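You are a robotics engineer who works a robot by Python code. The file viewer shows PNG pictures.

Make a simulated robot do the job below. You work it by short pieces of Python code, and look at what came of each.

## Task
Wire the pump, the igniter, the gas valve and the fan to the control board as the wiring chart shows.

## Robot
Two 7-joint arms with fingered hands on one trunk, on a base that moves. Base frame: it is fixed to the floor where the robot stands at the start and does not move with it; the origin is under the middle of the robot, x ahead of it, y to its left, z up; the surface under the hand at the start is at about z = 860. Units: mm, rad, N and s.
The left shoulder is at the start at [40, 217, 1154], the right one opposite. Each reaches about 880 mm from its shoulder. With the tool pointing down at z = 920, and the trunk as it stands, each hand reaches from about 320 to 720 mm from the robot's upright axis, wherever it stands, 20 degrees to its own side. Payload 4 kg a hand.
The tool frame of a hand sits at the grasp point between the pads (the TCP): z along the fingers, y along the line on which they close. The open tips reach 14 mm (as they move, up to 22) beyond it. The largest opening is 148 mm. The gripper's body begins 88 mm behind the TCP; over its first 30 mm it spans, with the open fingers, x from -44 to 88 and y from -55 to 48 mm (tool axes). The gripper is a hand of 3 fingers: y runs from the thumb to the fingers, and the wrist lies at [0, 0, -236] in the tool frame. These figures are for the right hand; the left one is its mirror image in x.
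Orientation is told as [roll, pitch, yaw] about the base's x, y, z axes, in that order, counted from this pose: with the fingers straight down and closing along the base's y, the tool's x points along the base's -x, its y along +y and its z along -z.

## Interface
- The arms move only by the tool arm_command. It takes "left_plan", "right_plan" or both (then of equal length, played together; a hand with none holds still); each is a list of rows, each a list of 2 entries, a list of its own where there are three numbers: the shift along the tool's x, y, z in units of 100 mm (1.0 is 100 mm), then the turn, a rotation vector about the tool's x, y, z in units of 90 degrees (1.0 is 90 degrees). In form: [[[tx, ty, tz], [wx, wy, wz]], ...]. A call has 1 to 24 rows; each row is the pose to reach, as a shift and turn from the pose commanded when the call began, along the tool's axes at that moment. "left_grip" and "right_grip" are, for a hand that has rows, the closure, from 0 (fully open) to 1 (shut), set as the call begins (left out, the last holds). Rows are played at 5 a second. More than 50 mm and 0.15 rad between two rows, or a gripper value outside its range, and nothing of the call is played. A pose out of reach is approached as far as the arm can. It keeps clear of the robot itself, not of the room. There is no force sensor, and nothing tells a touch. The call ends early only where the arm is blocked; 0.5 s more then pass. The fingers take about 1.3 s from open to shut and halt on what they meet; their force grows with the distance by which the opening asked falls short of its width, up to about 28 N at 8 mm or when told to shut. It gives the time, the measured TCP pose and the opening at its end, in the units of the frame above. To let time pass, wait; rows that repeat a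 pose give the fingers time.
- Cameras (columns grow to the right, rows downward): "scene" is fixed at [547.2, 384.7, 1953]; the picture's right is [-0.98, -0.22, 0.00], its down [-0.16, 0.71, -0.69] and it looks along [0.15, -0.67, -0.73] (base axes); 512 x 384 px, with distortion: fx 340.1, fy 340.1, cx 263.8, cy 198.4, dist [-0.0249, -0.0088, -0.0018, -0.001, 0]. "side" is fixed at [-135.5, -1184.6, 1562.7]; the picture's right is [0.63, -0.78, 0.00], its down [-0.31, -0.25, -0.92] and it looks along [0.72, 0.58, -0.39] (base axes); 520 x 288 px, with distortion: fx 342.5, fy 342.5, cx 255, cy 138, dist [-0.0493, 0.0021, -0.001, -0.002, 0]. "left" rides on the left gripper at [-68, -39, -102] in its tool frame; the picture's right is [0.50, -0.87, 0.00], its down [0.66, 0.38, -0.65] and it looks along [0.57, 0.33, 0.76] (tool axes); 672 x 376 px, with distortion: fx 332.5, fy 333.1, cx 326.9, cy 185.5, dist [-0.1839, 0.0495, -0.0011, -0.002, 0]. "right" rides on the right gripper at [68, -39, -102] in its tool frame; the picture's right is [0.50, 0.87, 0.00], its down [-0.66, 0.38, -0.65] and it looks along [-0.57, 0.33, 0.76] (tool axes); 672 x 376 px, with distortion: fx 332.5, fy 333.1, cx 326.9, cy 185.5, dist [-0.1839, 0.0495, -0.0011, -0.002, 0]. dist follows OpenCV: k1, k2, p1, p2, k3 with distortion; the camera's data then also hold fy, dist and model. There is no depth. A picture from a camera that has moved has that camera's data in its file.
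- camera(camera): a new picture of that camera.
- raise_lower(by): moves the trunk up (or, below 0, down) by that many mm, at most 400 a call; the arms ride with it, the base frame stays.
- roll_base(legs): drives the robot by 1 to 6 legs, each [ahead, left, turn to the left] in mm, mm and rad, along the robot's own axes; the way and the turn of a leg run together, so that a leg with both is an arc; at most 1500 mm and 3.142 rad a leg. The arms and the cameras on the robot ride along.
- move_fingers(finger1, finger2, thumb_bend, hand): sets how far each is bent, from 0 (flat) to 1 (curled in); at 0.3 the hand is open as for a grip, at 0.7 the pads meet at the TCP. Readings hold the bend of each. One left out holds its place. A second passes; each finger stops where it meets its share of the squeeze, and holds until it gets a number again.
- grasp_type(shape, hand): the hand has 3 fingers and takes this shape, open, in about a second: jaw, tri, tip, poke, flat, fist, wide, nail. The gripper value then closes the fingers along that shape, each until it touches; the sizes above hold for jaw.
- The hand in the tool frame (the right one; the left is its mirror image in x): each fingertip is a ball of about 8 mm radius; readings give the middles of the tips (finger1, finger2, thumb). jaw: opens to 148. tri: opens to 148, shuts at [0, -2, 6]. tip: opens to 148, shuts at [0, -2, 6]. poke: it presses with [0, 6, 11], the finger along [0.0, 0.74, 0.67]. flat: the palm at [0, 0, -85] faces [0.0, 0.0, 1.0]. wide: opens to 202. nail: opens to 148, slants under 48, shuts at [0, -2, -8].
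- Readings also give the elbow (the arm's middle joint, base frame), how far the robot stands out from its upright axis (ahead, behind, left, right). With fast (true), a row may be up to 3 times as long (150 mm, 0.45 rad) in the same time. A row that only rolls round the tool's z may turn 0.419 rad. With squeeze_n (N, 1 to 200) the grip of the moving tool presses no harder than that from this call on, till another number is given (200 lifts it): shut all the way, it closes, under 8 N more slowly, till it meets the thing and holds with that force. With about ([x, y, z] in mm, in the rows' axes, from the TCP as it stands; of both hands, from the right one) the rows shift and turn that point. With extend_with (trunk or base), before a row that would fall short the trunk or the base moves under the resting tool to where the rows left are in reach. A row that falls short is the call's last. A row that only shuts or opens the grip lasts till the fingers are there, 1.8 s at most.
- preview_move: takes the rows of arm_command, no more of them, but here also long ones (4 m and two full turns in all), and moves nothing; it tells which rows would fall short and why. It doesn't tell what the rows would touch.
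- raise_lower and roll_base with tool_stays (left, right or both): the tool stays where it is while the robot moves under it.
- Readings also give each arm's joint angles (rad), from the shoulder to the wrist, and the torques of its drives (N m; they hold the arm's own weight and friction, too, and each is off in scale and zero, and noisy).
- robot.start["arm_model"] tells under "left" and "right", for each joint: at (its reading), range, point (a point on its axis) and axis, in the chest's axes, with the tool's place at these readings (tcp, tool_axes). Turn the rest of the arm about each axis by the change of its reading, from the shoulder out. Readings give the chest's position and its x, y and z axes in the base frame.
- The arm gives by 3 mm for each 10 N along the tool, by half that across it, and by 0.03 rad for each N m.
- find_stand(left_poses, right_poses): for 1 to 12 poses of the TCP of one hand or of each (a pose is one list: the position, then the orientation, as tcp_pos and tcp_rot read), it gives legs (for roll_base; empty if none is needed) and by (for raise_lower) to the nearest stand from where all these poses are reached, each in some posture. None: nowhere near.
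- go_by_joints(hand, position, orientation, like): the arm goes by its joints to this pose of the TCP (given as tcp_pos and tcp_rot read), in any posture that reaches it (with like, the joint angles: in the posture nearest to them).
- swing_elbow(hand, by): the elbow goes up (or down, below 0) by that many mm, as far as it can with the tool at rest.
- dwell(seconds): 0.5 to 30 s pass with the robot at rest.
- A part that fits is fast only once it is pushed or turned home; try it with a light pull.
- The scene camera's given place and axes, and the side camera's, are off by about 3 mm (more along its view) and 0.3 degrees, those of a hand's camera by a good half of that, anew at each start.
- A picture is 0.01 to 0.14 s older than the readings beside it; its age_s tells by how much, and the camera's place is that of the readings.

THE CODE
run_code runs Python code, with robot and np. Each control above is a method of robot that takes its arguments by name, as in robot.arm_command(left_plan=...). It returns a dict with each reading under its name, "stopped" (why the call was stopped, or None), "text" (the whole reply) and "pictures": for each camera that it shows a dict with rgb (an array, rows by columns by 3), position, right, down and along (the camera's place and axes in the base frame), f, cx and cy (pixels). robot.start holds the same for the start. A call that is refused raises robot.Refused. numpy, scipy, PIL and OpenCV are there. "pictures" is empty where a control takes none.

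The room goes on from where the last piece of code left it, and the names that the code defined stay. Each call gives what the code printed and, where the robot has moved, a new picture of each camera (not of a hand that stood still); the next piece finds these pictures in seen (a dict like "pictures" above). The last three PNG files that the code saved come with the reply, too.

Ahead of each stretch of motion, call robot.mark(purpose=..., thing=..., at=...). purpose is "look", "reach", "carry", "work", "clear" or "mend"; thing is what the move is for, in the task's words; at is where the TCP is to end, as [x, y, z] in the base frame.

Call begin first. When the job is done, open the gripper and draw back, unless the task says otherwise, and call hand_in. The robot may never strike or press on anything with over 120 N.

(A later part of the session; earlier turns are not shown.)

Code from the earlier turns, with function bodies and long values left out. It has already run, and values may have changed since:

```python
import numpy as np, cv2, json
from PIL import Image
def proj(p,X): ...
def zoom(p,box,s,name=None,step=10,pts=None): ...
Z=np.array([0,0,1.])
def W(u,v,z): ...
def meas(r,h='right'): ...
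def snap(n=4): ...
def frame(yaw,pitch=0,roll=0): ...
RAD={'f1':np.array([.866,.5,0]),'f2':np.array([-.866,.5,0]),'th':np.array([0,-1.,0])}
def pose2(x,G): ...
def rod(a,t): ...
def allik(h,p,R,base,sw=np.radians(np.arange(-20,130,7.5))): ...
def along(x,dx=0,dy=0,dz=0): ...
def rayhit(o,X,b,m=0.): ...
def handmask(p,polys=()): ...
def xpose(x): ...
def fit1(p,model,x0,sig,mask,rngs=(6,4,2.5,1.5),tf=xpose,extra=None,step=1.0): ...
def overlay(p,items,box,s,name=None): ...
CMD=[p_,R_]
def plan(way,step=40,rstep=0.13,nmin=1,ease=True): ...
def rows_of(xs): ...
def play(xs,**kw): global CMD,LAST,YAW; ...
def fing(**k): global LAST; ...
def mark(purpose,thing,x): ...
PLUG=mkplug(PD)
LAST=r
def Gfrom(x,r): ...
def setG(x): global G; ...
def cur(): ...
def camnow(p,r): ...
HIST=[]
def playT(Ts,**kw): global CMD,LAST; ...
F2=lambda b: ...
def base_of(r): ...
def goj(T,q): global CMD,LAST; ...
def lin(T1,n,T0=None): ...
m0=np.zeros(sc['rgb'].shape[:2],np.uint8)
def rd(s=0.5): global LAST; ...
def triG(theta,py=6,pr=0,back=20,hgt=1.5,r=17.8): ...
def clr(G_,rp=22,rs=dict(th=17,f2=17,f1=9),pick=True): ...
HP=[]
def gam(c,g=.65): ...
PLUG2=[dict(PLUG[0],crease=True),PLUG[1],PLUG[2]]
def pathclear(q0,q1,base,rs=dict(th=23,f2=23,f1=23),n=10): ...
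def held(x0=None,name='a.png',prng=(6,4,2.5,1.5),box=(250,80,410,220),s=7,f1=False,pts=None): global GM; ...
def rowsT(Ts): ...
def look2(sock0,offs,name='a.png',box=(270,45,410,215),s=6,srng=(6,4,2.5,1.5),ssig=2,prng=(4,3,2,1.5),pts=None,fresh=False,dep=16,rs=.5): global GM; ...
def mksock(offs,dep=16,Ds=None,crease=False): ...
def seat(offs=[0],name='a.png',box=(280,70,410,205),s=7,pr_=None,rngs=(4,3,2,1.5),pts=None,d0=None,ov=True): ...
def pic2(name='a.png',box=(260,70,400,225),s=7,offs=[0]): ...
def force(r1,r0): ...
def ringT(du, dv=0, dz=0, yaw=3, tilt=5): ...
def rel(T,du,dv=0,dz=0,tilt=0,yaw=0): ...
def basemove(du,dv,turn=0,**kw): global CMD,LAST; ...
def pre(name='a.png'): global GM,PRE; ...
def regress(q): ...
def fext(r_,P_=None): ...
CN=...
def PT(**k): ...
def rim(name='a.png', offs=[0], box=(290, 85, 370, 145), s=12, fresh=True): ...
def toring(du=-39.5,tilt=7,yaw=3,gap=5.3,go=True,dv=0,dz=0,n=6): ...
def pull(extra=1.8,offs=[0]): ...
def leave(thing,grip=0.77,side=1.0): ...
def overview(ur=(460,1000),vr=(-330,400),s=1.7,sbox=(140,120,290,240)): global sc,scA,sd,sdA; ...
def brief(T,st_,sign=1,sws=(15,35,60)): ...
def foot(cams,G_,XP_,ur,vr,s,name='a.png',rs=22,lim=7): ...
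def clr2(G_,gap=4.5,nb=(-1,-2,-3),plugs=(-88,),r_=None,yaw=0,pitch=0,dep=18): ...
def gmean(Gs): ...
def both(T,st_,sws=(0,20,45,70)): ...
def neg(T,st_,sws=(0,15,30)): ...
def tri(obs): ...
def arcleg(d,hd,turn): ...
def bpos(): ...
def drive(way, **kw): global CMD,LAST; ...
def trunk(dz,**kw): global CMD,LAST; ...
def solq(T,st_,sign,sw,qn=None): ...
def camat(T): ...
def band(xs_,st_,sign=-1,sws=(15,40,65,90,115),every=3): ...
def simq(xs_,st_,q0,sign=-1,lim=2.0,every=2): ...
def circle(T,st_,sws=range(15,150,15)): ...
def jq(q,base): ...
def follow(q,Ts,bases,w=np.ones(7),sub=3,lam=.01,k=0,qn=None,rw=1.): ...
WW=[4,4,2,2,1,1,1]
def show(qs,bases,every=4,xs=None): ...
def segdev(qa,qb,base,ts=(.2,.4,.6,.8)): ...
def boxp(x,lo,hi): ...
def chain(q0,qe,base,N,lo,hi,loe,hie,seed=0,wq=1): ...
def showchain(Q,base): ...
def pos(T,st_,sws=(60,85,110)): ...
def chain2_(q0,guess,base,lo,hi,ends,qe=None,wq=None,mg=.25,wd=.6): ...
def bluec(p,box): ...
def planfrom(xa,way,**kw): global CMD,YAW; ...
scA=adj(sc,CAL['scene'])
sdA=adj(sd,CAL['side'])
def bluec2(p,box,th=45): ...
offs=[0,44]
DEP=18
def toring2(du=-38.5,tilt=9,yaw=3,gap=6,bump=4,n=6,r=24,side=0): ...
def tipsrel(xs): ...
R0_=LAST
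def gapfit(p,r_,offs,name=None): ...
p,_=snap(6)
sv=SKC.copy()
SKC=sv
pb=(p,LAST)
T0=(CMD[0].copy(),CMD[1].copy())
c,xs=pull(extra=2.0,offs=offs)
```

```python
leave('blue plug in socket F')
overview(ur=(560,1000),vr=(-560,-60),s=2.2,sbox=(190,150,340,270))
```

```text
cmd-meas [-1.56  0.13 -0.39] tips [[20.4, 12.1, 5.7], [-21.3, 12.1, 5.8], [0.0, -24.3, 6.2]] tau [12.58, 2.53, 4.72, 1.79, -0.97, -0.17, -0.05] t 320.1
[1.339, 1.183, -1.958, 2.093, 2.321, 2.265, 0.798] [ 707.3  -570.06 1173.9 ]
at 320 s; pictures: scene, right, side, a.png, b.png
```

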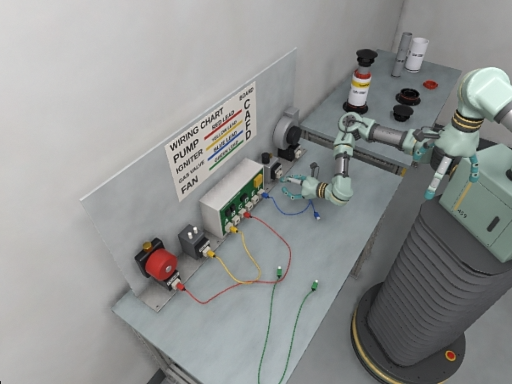

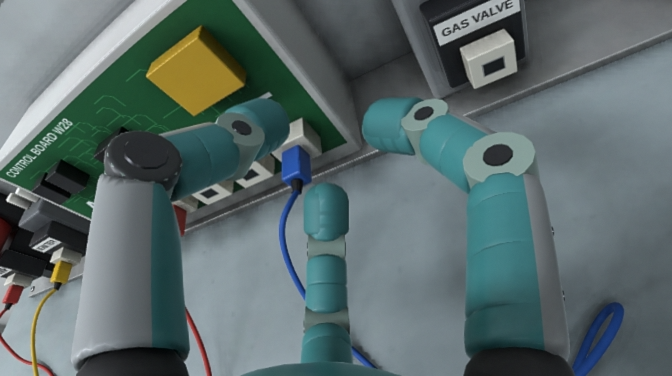

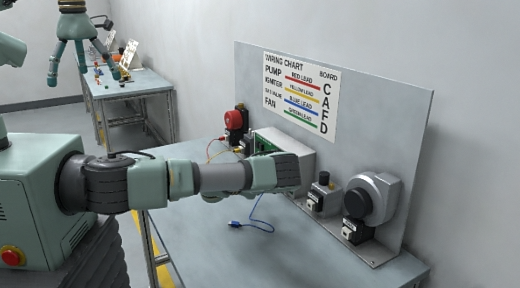

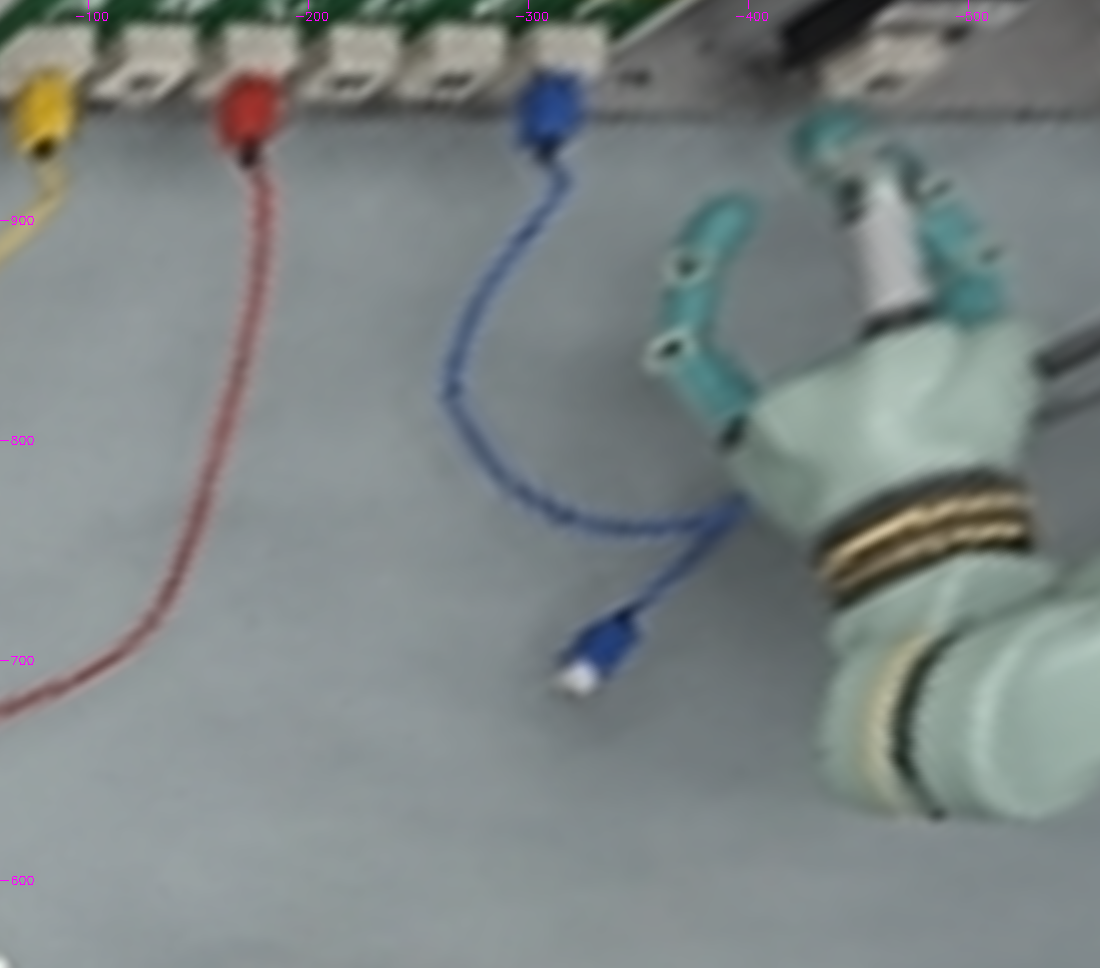

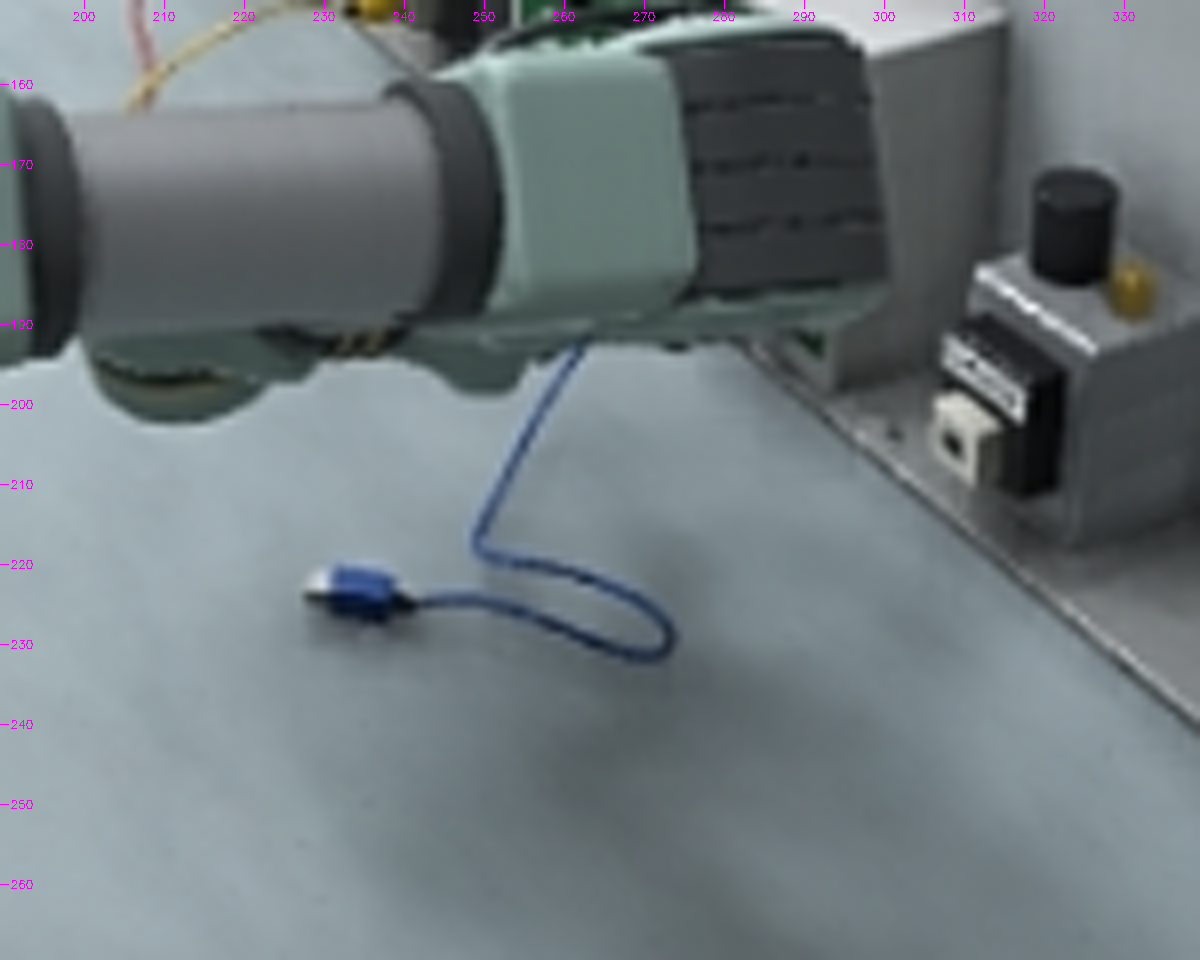

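```python
for rl in (0,90):
    x,i=fit1(scA,PLUG,[695,-322,867.8,138,rl,0],[5,5,.1,8,.1,.1],m0,(3,2,1.5,1),step=1.5);print(x,i['n'],i['rms'])
XP=x.copy();XP[4]=0
Image.fromarray(np.hstack([zoom(scA,(305,203,330,228),24,step=5),zoom(sdA,(222,212,247,237),24,step=5)])).save('a.png')
SG=np.array([938.6,-413.5,914.9]);qn=np.array(LAST['right_joint angles']);st_=base_of(LAST)
G=triG(54,3,0,18,1.5);YAW=0;print(cur())
for sg in (1,-1):
    sol=[s for s in allik('right',*pose2(XP,G),st_,np.radians([15,40,65,90,115])) if np.sign(s[1][5])==sg and s[1][1]<1.6]
    print(sg,' | '.join('%d:%s'%(a+.1,q.round(1).tolist()) for a,q,mg,el in sol))
for rl,Gx in ((0,triG(55,0,0,18,2)),(90,triG(55,6,0,18,2))):
  for sg in (1,-1):
    sol=[s for s in allik('right',*pose2(np.r_[SG+[-5,0,0],0,rl,0],Gx),st_,np.radians([15,40,65,90,115])) if np.sign(s[1][5])==sg and s[1][1]<1.6]
    print('ins roll',rl,sg,' | '.join('%d:%s'%(a+.1,q.round(1).tolist()) for a,q,mg,el in sol))
```

```text
[ 695.84 -323.14  867.8   140.23    0.      0.  ] 87 0.39
[ 696.77 -323.54  867.8   138.55   90.      0.  ] 86 0.33
[ 877.25 -324.39  975.34  -33.37   81.95   -8.47]
1 40:[0.2, 0.8, 0.3, 1.4, -2.4, 2.4, 1.8] | 65:[0.1, 1.0, 0.0, 1.4, -1.8, 1.9, 2.0] | 90:[0.2, 1.2, -0.4, 1.4, -1.3, 1.6, 2.0] | 115:[1.0, 1.4, -1.5, 1.4, -0.8, 1.3, 1.8]
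-1 40:[0.2, 0.8, 0.3, 1.4, 2.5, -2.4, 0.4] | 65:[0.1, 1.0, 0.0, 1.4, 2.6, -1.9, 0.1] | 90:[0.2, 1.2, -0.4, 1.4, 2.7, -1.6, -0.2]
ins roll 0 1 15:[0.2, 0.4, 0.5, 1.9, 2.5, 1.7, -2.2] | 40:[0.0, 0.7, 0.3, 1.9, 2.6, 1.8, -1.8] | 65:[-0.0, 1.0, 0.1, 1.9, 2.7, 1.7, -1.4]
ins roll 0 -1 15:[0.2, 0.4, 0.5, 1.9, 0.4, -1.7, 2.0] | 40:[0.0, 0.7, 0.3, 1.9, 0.5, -1.8, 2.4] | 65:[-0.0, 1.0, 0.1, 1.9, 0.6, -1.7, 2.8] | 115:[1.6, 1.4, -2.2, 1.9, 0.8, -1.5, -2.8]
ins roll 90 1 15:[-0.1, 0.3, 0.9, 1.7, -2.2, 0.7, -1.5] | 40:[-0.3, 0.5, 0.7, 1.7, -2.2, 0.3, -1.1] | 65:[-0.5, 0.7, 0.4, 1.7, 2.5, 0.2, 0.9] | 90:[-0.6, 1.0, 0.2, 1.7, 1.9, 0.5, 1.6] | 115:[-0.6, 1.3, -0.1, 1.7, 1.8, 0.9, 1.8]
ins roll 90 -1 15:[-0.1, 0.3, 0.9, 1.7, 1.3, -0.7, 2.0] | 40:[-0.3, 0.5, 0.7, 1.7, 1.2, -0.3, 2.2] | 65:[-0.5, 0.7, 0.4, 1.7, -0.5, -0.2, -2.2] | 90:[-0.6, 1.0, 0.2, 1.7, -1.0, -0.5, -1.2] | 115:[-0.6, 1.3, -0.1, 1.7, -0.9, -0.9, -0.9]
at 320 s; pictures: a.png
```

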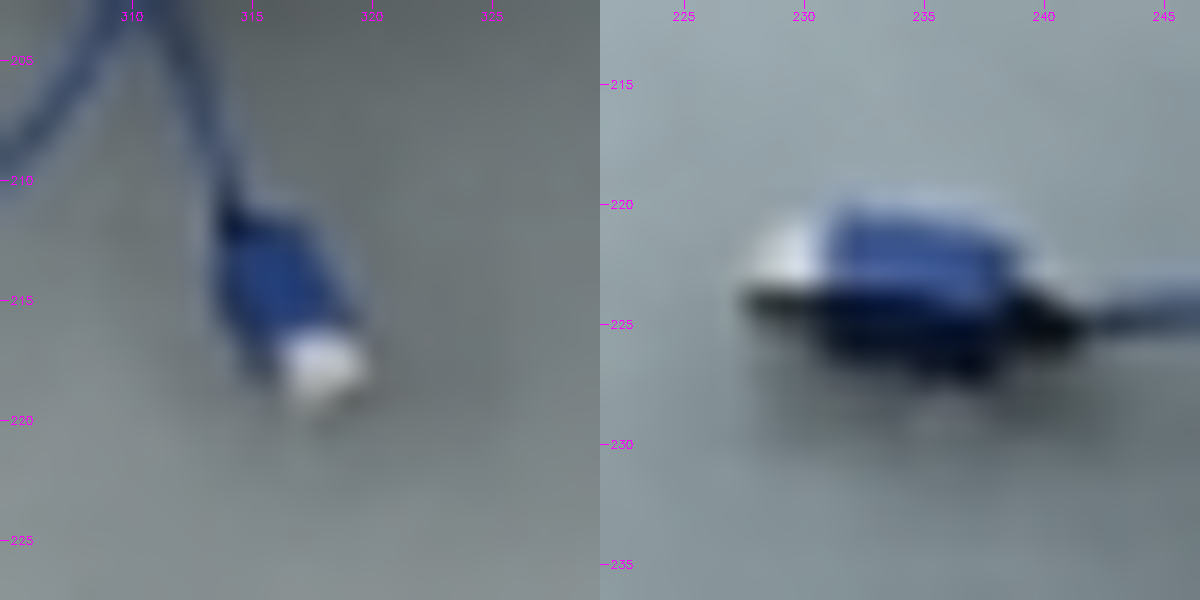

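```python
XP=np.array([696.5,-323.4,867.8,139,0,0]);YAW=139;G=triG(54,2,0,18,1.5)
for hv,sw in [(along(XP,-28,0,40),65),(along(XP,-28,-30,90),65),(along(XP,-28,-30,90),85)]:
    s_=solq(pose2(hv,G),st_,-1,sw,qn=np.array([.1,1,0]));print(hv.round(),sw,s_[1].round(2));pathclear(qn,s_[1],st_,n=8)
    print(proj(camat(pose2(hv,G)),[W(*XP[:3])]))
```

```text
[ 718. -342.  908.  139.    0.    0.] 65 [ 0.13  1.08  0.06  1.31  2.68 -2.05  0.16]
  tcp [ 856. -323.  986.] low 82 f20 umax 874 th2 elbow [ 709. -567. 1177.]
  tcp [ 863. -221. 1013.] low 101 f20 umax 886 f12 elbow [ 706. -566. 1158.]
  tcp [ 847. -141. 1034.] low 116 f20 umax 877 f11 elbow [ 702. -568. 1140.]
  tcp [ 817.  -93. 1045.] low 126 f20 umax 852 f11 elbow [ 696. -574. 1122.]
  tcp [ 784.  -81. 1043.] low 127 f20 umax 822 f10 elbow [ 689. -583. 1105.]
  tcp [ 754. -103. 1028.] low 119 f20 umax 836 wrist elbow [ 681. -596. 1090.]
  tcp [ 734. -159. 1000.] low 103 f20 umax 871 wrist elbow [ 671. -612. 1077.]
  tcp [ 726. -244.  962.] low 74 f21 umax 903 wrist elbow [ 660. -631. 1066.]
  tcp [ 731. -353.  920.] low 39 th2 umax 929 wrist elbow [ 648. -652. 1059.]
[[300.12 101.6 ]]
[ 737. -319.  958.  139.    0.    0.] 65 [ 0.35  1.14 -0.11  1.26  2.76 -2.08  0.24]
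  tcp [ 856. -323.  986.] low 82 f20 umax 874 th2 elbow [ 709. -567. 1177.]
  tcp [ 869. -224. 1018.] low 105 f20 umax 892 f12 elbow [ 706. -567. 1163.]
  tcp [ 859. -146. 1044.] low 126 f20 umax 888 f11 elbow [ 703. -570. 1150.]
  tcp [ 833.  -97. 1061.] low 141 f20 umax 868 f11 elbow [ 700. -575. 1137.]
  tcp [ 802.  -82. 1065.] low 148 f20 umax 840 f10 elbow [ 695. -582. 1125.]
  tcp [ 772. -102. 1056.] low 148 f20 umax 852 wrist elbow [ 690. -592. 1114.]
  tcp [ 751. -153. 1037.] low 139 f20 umax 888 wrist elbow [ 684. -603. 1104.]
  tcp [ 743. -232. 1007.] low 118 f21 umax 921 wrist elbow [ 678. -617. 1096.]
  tcp [ 751. -331.  970.] low 89 th2 umax 948 wrist elbow [ 670. -632. 1090.]
[[223.04  74.84]]
Traceback (most recent call last):
  File "code254", line 3, in <module>
    s_=solq(pose2(hv,G),st_,-1,sw,qn=np.array([.1,1,0]));print(hv.round(),sw,s_[1].round(2));pathclear(qn,s_[1],st_,n=8)
                                                                             ~~^^^
TypeError: 'NoneType' object is not subscriptable
at 320 s; pictures: none, as the robot has not moved
```

```python
hov=along(XP,-26,3,40);Th=pose2(hov,G);s_=solq(Th,st_,-1,68,qn=np.array([.1,1,0]));print(s_[1])
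mark('reach','second plug of the blue lead',hov)
goj(Th,s_[1]);rd();GM=None
p,_=snap(4);c=camnow(p,LAST);ims=[]
for rl in (0,90):
    x,i=fit1(c,PLUG,np.r_[XP[:4],rl,0],(6,6,.5,8,6,1),handmask(p,[]),(10,6,3,1.5),step=.6);print(x,i['n'],i['rms'])
    ims.append(overlay(gam(c,.75),[(PLUG,xpose(x),(255,255,0))],(255,55,345,165),8))
Image.fromarray(np.hstack(ims)).save('a.png')
```

```text
[ 0.11  1.1   0.03  1.33  2.69 -1.99  0.13]
goj None cmd-meas [-0.52 -0.26 -0.07] q [0.098, 1.131, 0.007, 1.346, 2.695, -1.944, 0.096] elbow [ 648. -663. 1074.] tips [[20.4, 12.1, 5.7], [-22.1, 11.5, 6.6], [0.0, -24.3, 6.2]] t 326.4
bend [0.61, 0.61, 0.61] tips [[20.4, 12.1, 5.7], [-22.1, 11.5, 6.6], [0.0, -24.3, 6.2]] gap 42.1 t 326.9
[ 694.43 -320.03  868.63  137.71    4.46    0.2 ] 114 0.48
[ 693.91 -319.85  868.84  140.43   90.2     3.3 ] 140 0.21
at 327 s; pictures: scene, right, side, a.png
```

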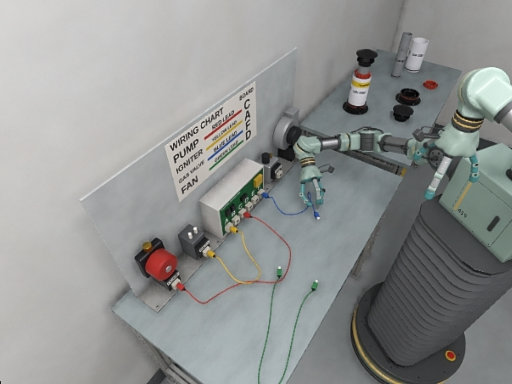

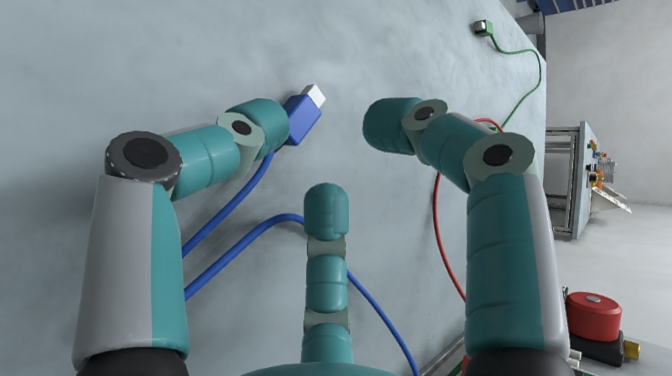

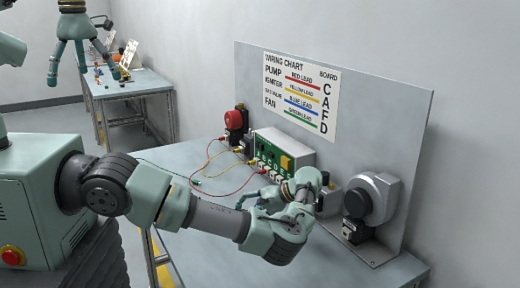

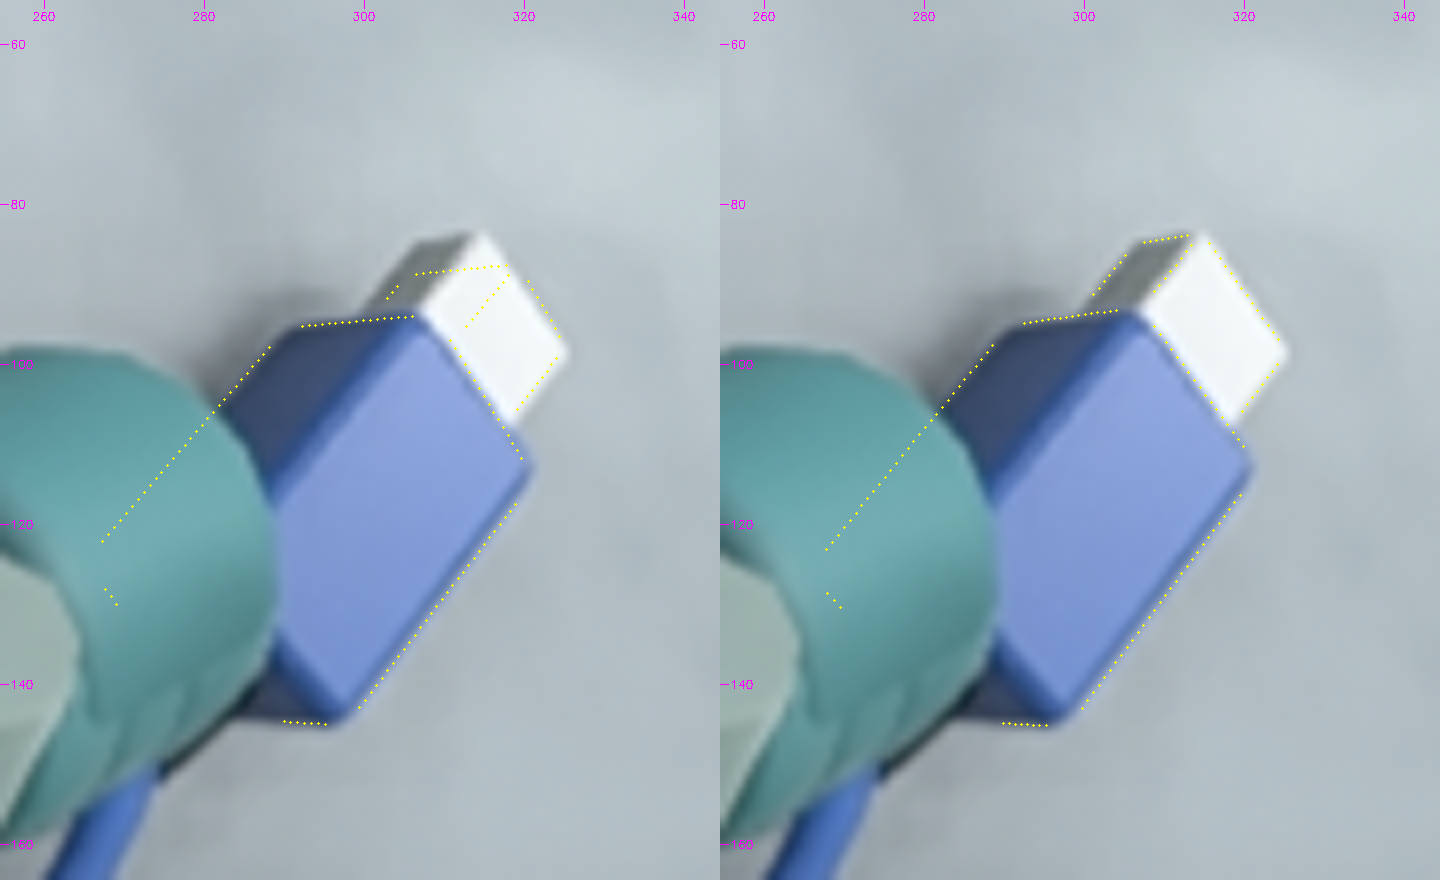

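```python
import copy
PLUG_U,PLUG2_U,CN_U=copy.deepcopy(PLUG),copy.deepcopy(PLUG2),copy.deepcopy(CN)
def swapped(M):
    M=copy.deepcopy(M)
    for m in M: m['h']=np.array(m['h'])[[0,2,1]]
    return M
PLUG_F,PLUG2_F=swapped(PLUG_U),swapped(PLUG2_U);CN_F={k:[v[0],np.sign(v[1])*abs(v[2]),np.sign(v[2])*abs(v[1])] for k,v in CN_U.items()}
def mode(flat):
    global PLUG,PLUG2,CN,RI
    PLUG,PLUG2,CN,RI=(PLUG_F,PLUG2_F,CN_F,0) if flat else (PLUG_U,PLUG2_U,CN_U,90)
mode(True);print(CN)
def ringT(du,dv=0,dz=0,yaw=3,tilt=5):
    e=RAD['f1'];R=np.array([Z,np.cross(e,Z),e]);R=frame(yaw,-tilt,0)@rod([1,0,0],np.radians(RI))@R
    return (W(*(SKC+[du,dv,dz]))-R@(6*Z),R)
XP=np.array([694.0,-319.9,867.9,140.3,0,0]);YAW=140;G=triG(54,0,0,18,1.6);clr(G,rp=22)
foot([c,scA],G,XP,(650,820),(-460,-290),4)
SKC=SG.copy();qh=np.array(LAST['right_joint angles'])
qp=follow(qh,lin(pose2(XP,G),4),st_,WW)[-1];print('pick',qp.round(2))
way=[(696,-322,900,138,0,0),(720,-345,950,110,0,0),(780,-385,965,60,0,0),(850,-408,945,15,0,0),(SG[0]-32,SG[1],SG[2]+4,0,0,0)]
xs_=planfrom(XP,way,step=32);qs=follow(qp,[pose2(x_,G) for x_ in xs_],st_,WW);print(len(xs_));show(qs,st_,4)
for yw,tl in ((0,10),(8,12)): print(follow(qs[-1],lin(ringT(-35,tilt=tl,yaw=yw),6,pose2(xs_[-1],G)),st_,WW)[-1].round(2))
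```

```text
{'ttl': [10.04, np.float64(5.65), np.float64(3.73)], 'tbl': [10.04, np.float64(5.65), np.float64(-3.73)], 'ttr': [10.04, np.float64(-5.65), np.float64(3.73)], 'ftl': [-0.35, np.float64(7.5), np.float64(7.3)], 'fbl': [-0.35, np.float64(7.5), np.float64(-7.3)], 'ftr': [-0.35, np.float64(-7.5), np.float64(7.3)], 'rtl': [-25, np.float64(7.5), np.float64(7.3)], 'rbl': [-25, np.float64(7.5), np.float64(-7.3)], 'rtr': [-25, np.float64(-7.5), np.float64(7.3)], 'se': [np.float64(-33.69999999999991), np.int64(0), np.int64(0)]}
{'tab': '-0.2 th2', 'twL': '-5.4 th1', 'twR': '-5.4 f21', 'own': '3.4 f22', 'TAB': '-3.5 wrist', 'WR': -3, 'OWNH': '-0.4 f12', 'HOUS': '-3.8 f11', 'BRD': '14.2 f11', 'P88': '-2.4 f10'}
f21 [ 756.8 -321.1  875.2] 6.2 | f21 [ 752.  -319.4  872.9] 4.1 | f21 [ 747.2 -317.7  870.7] 2.0 | f21 [ 742.4 -315.9  868.4] -0.1 | f22 [ 742.4 -315.9  868.4] -0.1 | f22 [ 738.8 -316.2  868.3] -0.1 | f22 [ 735.3 -316.5  868.2] -0.1 | f22 [ 731.7 -316.7  868.1] -0.1 | f22 [ 728.1 -317.   868. ] -0.2 | f22 [ 724.5 -317.3  867.9] -0.2 | f22 [ 721.  -317.5  867.8] -0.2 | th1 [ 706.8 -381.4  875.1] 6.1 | th1 [ 704.2 -377.   872.9] 4.1 | th1 [ 701.6 -372.6  870.7] 2.0 | th1 [ 699.  -368.2  868.4] -0.1 | th2 [ 699.  -368.2  868.4] -0.1 | th2 [ 698.6 -364.6  868.3] -0.1 | th2 [ 698.2 -361.1  868.2] -0.1 | th2 [ 697.8 -357.5  868.1] -0.1 | th2 [ 697.4 -354.   868. ] -0.2 | th2 [ 697.  -350.4  867.9] -0.2 | th2 [ 696.6 -346.8  867.8] -0.2 | pick [ 0.18  1.03 -0.1   1.3   2.61 -1.95  0.05]
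22
   [ 695. -321.  883.  140.    0.    0.] [ 0.2  1.1 -0.1  1.3  2.6 -1.9  0.1] elbow [ 647. -644. 1052.] wrist [ 853. -456. 1034.]
   [ 717. -342.  948.  113.   -0.   -0.] [-0.4  1.1  0.5  1.7  2.4 -1.5  0.4] elbow [ 604. -730. 1066.] wrist [ 800. -533. 1098.]
   [ 748. -366.  961.   85.   -0.    0.] [-0.6  0.9  0.8  2.   2.  -1.3  0.8] elbow [ 542. -764. 1030.] wrist [ 729. -574. 1112.]
   [ 785. -387.  965.   56.    0.    0.] [-0.6  0.8  0.8  2.2  1.4 -1.3  1.5] elbow [ 514. -768. 1010.] wrist [ 669. -560. 1116.]
   [ 825. -403.  954.   27.    0.    0.] [-0.4  0.8  0.6  2.3  0.9 -1.6  2.2] elbow [ 538. -733.  994.] wrist [ 640. -498. 1105.]
   [ 898. -413.  923.    2.    0.    0.] [-0.1  0.8  0.2  2.1  0.7 -1.9  2.7] elbow [ 585. -662.  983.] wrist [ 690. -420. 1074.]
   [ 907. -414.  919.    0.    0.    0.] [-0.1  0.8  0.2  2.   0.6 -1.9  2.7] elbow [ 588. -655.  982.] wrist [ 698. -413. 1070.]
[-0.17  0.77 -0.02  1.9  -0.17 -1.49  2.93]
[-0.28  0.8   0.09  1.94 -0.16 -1.28  2.81]
at 327 s; pictures: a.png
```

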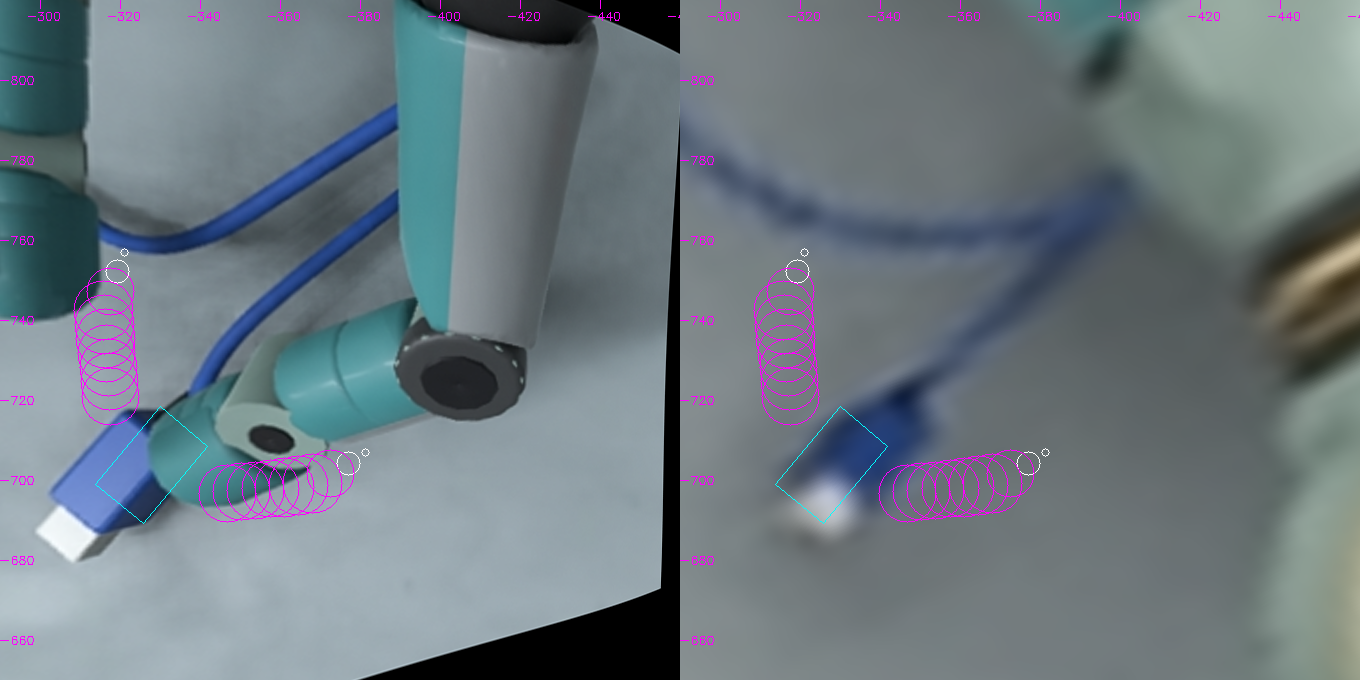

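```python
G=triG(54,0,0,18,1.9);YAW=140
mark('reach','second plug of the blue lead',XP)
play(plan([along(XP,-5,0,14),XP],step=15),right_grip=0.80)
pre()
```

```text
cmd [ 694.  -319.9  867.9  140.3    0.     0. ] meas [ 693.14 -319.15  868.95  140.36   -0.01    0.23] 
  q [0.175, 1.035, -0.079, 1.321, 2.615, -1.955, 0.063] elbow [ 639. -643. 1045.] tips [[20.1, 11.4, 5.6], [-19.2, 11.3, 6.3], [0.0, -22.2, 5.6]] t 328.4
bend [0.62, 0.62, 0.62] tips [[20.1, 11.4, 5.6], [-19.2, 11.3, 6.3], [0.0, -22.2, 5.6]] gap 38.6 t 328.9
plug [ 693.64 -318.19  868.14  139.67   -0.03    1.98] 119 0.44 hand [ 692.91 -319.14  868.53  140.31    0.11    0.19]
tips [ 1.3  1.3 28.4] [-18.8 -18.4   1. ] [-19.9  20.2   1.4]
at 329 s; pictures: scene, right, side, a.png
```

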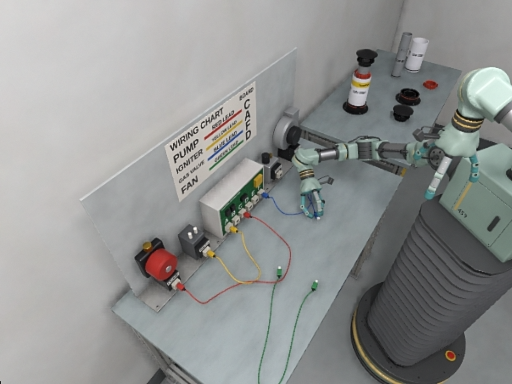

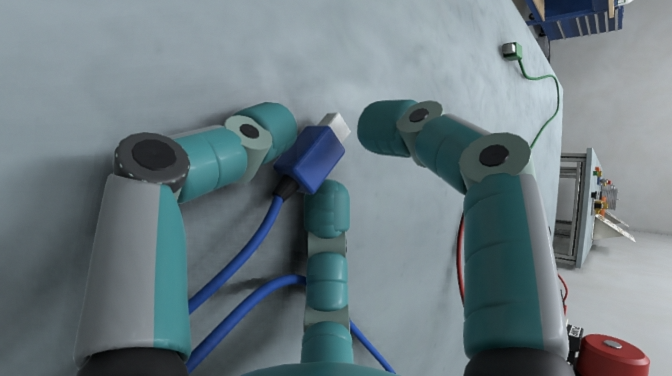

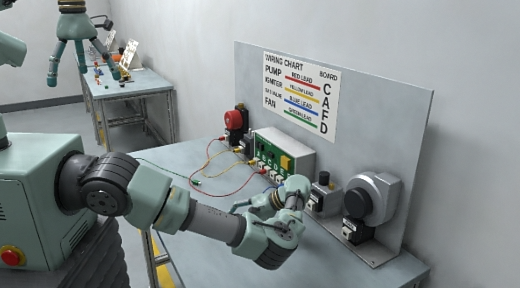

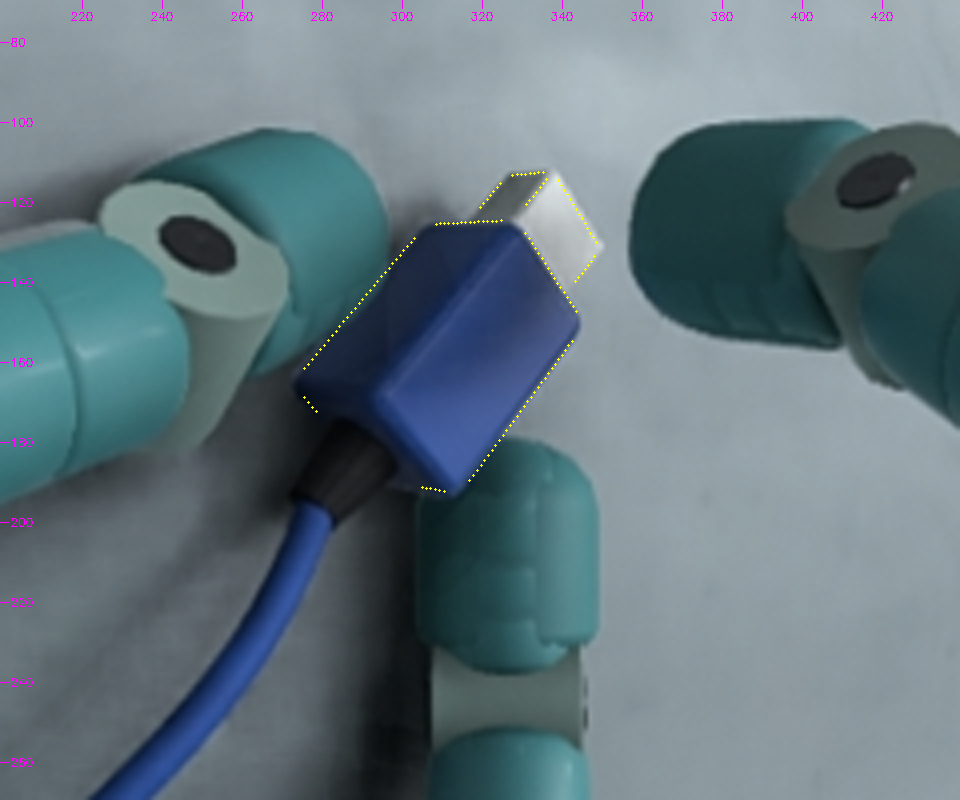

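```python
XP=np.array([693.6,-318.3,867.9,139.8,0,0])
play([along(cur(),1.0,-.9,0)],right_grip=0.97,squeeze_n=14)
rd();GM=Gfrom(XP,LAST);x,c=held(XP,f1=True)
```

```text
cmd [ 693.81 -318.57  867.9   140.3     0.     -0.  ] meas [ 693.53 -318.77  867.86  140.3     0.03    0.27] 
  q [0.178, 1.033, -0.082, 1.319, 2.609, -1.955, 0.063] elbow [ 645. -640. 1042.] tips [[6.6, 4.4, 2.7], [-12.0, 10.2, 6.0], [-1.0, -14.2, 6.2]] t 329.7
bend [0.72, 0.66, 0.68] tips [[5.5, 2.8, 2.1], [-9.9, 11.7, 6.3], [-0.3, -13.1, 6.2]] gap 26.6 t 330.3
plug [ 694.26 -318.39  868.45  145.28   -3.65   -7.17] 51 0.17 [0.11 0.39 0.45 0.46 0.94 0.84] 
 handz [ 0.88 -0.04 -0.48] tips [-14.1   1.1  14.7] [-16.  -13.4   3.8] [-15.8  13.2   2.2]
at 330 s; pictures: scene, right, side, a.png
```

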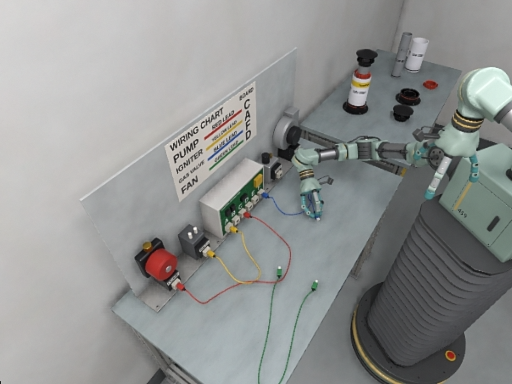

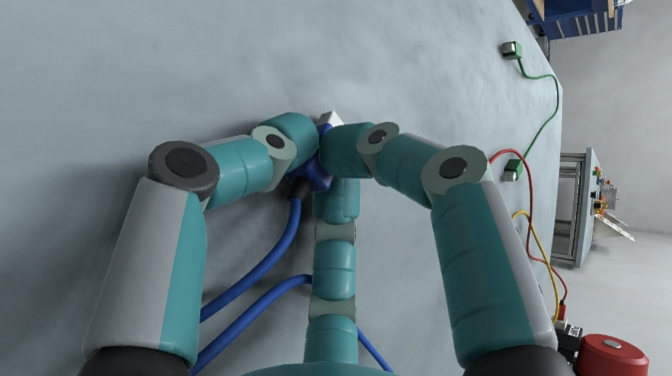

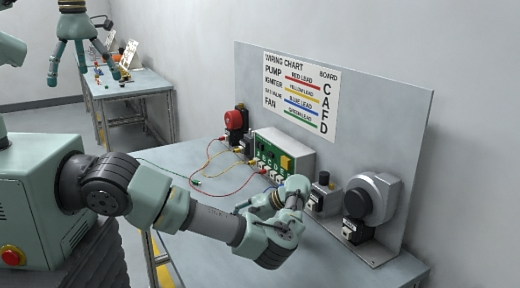

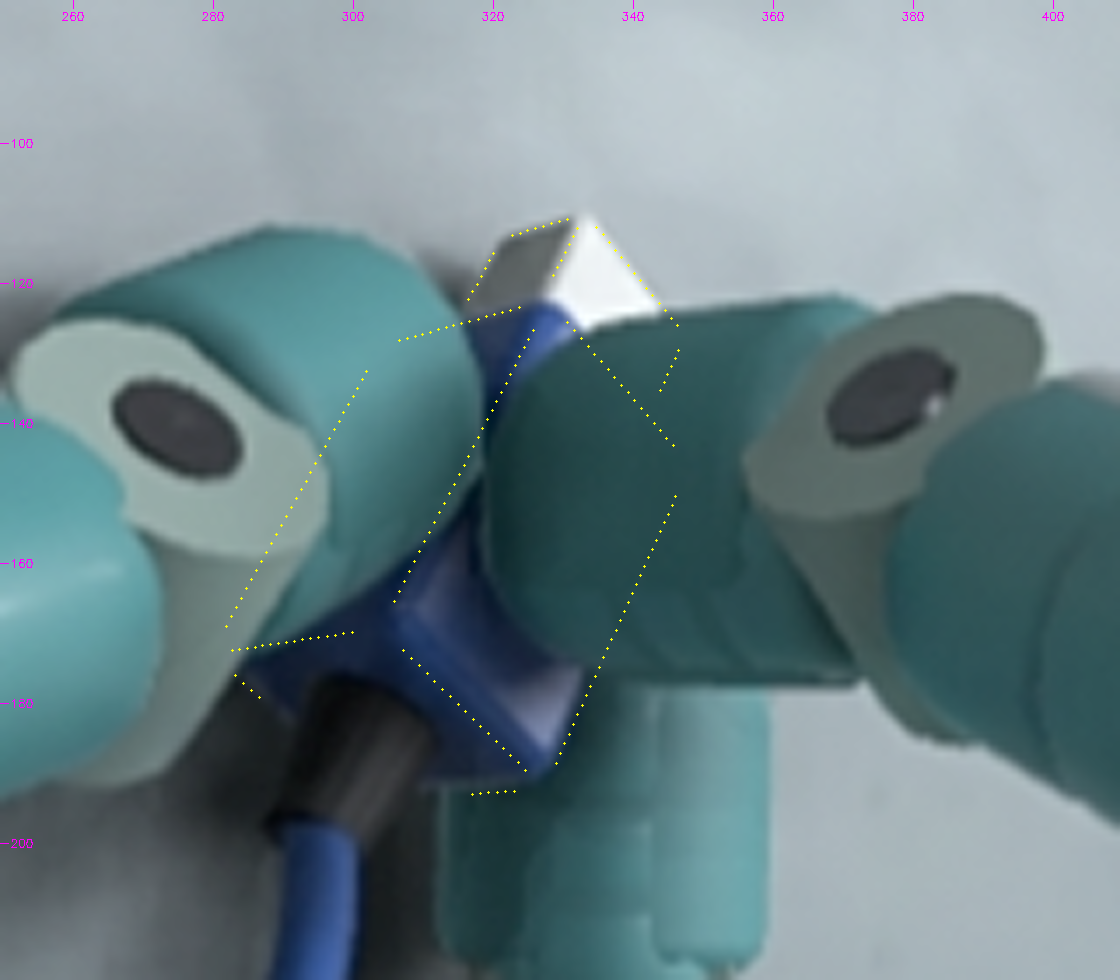

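```python
setG(XP);YAW=140;SKC=SG.copy();offs=[0];DEP=14.4
pre_=np.r_[SKC+[-38,0,7],0,0,0]
way=[(695,-320,900,138,0,0),(718,-343,950,110,0,0),(778,-385,968,60,0,0),(848,-408,950,15,0,0),pre_]
xs_=plan(way,step=32);print(len(xs_));r=robot.preview_move(right_plan=rows_of(xs_));print(r['text'])
mark('carry','second plug of the blue lead to the gas valve',pre_)
if 'every row' in r['text']:
    fing(finger1=0.70)
    play(xs_)
    rd();GM=triG(55,0,0,17,2);x,c=held(f1=True,name='c.png')
    overview(ur=(560,1000),vr=(-560,-60),s=2.2,sbox=(190,150,340,270))
```

```text
22
every row is in reach
right fingertips at the last pose, as now bent (base frame): [[676.0, -708.0, 938.0], [669.0, -721.0, 928.0], [676.0, -696.0, 926.0]]
bend [0.67, 0.66, 0.68] tips [[10.3, 7.1, 6.4], [-8.5, 13.1, 5.2], [0.5, -11.4, 5.8]] None
cmd [ 900.6 -413.5  921.9   -0.     0.     0. ] meas [ 899.88 -412.31  922.02   -0.07    0.14    0.16] 
  q [-0.003, 0.679, 0.302, 2.07, 0.595, -1.911, 2.525] elbow [ 559. -627.  946.] tips [[10.1, 5.6, 6.0], [-8.5, 13.1, 5.2], [0.5, -11.4, 5.8]] t 336.5
bend [0.68, 0.66, 0.68] tips [[10.1, 5.6, 6.0], [-8.5, 13.1, 5.2], [0.5, -11.4, 5.8]] gap 26.1 t 337.1
plug [ 900.89 -412.93  924.96    8.31   -2.72   -2.75] 53 0.3 [0.36 0.25 0.45 0.54 1.   1.05] 
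 handz [ 0.83 -0.08 -0.55] tips [-7.8  1.  15.3] [-17.3 -13.1   4.6] [-15.7  12.8   2. ]
at 337 s; pictures: scene, right, side, c.png, a.png, b.png
```

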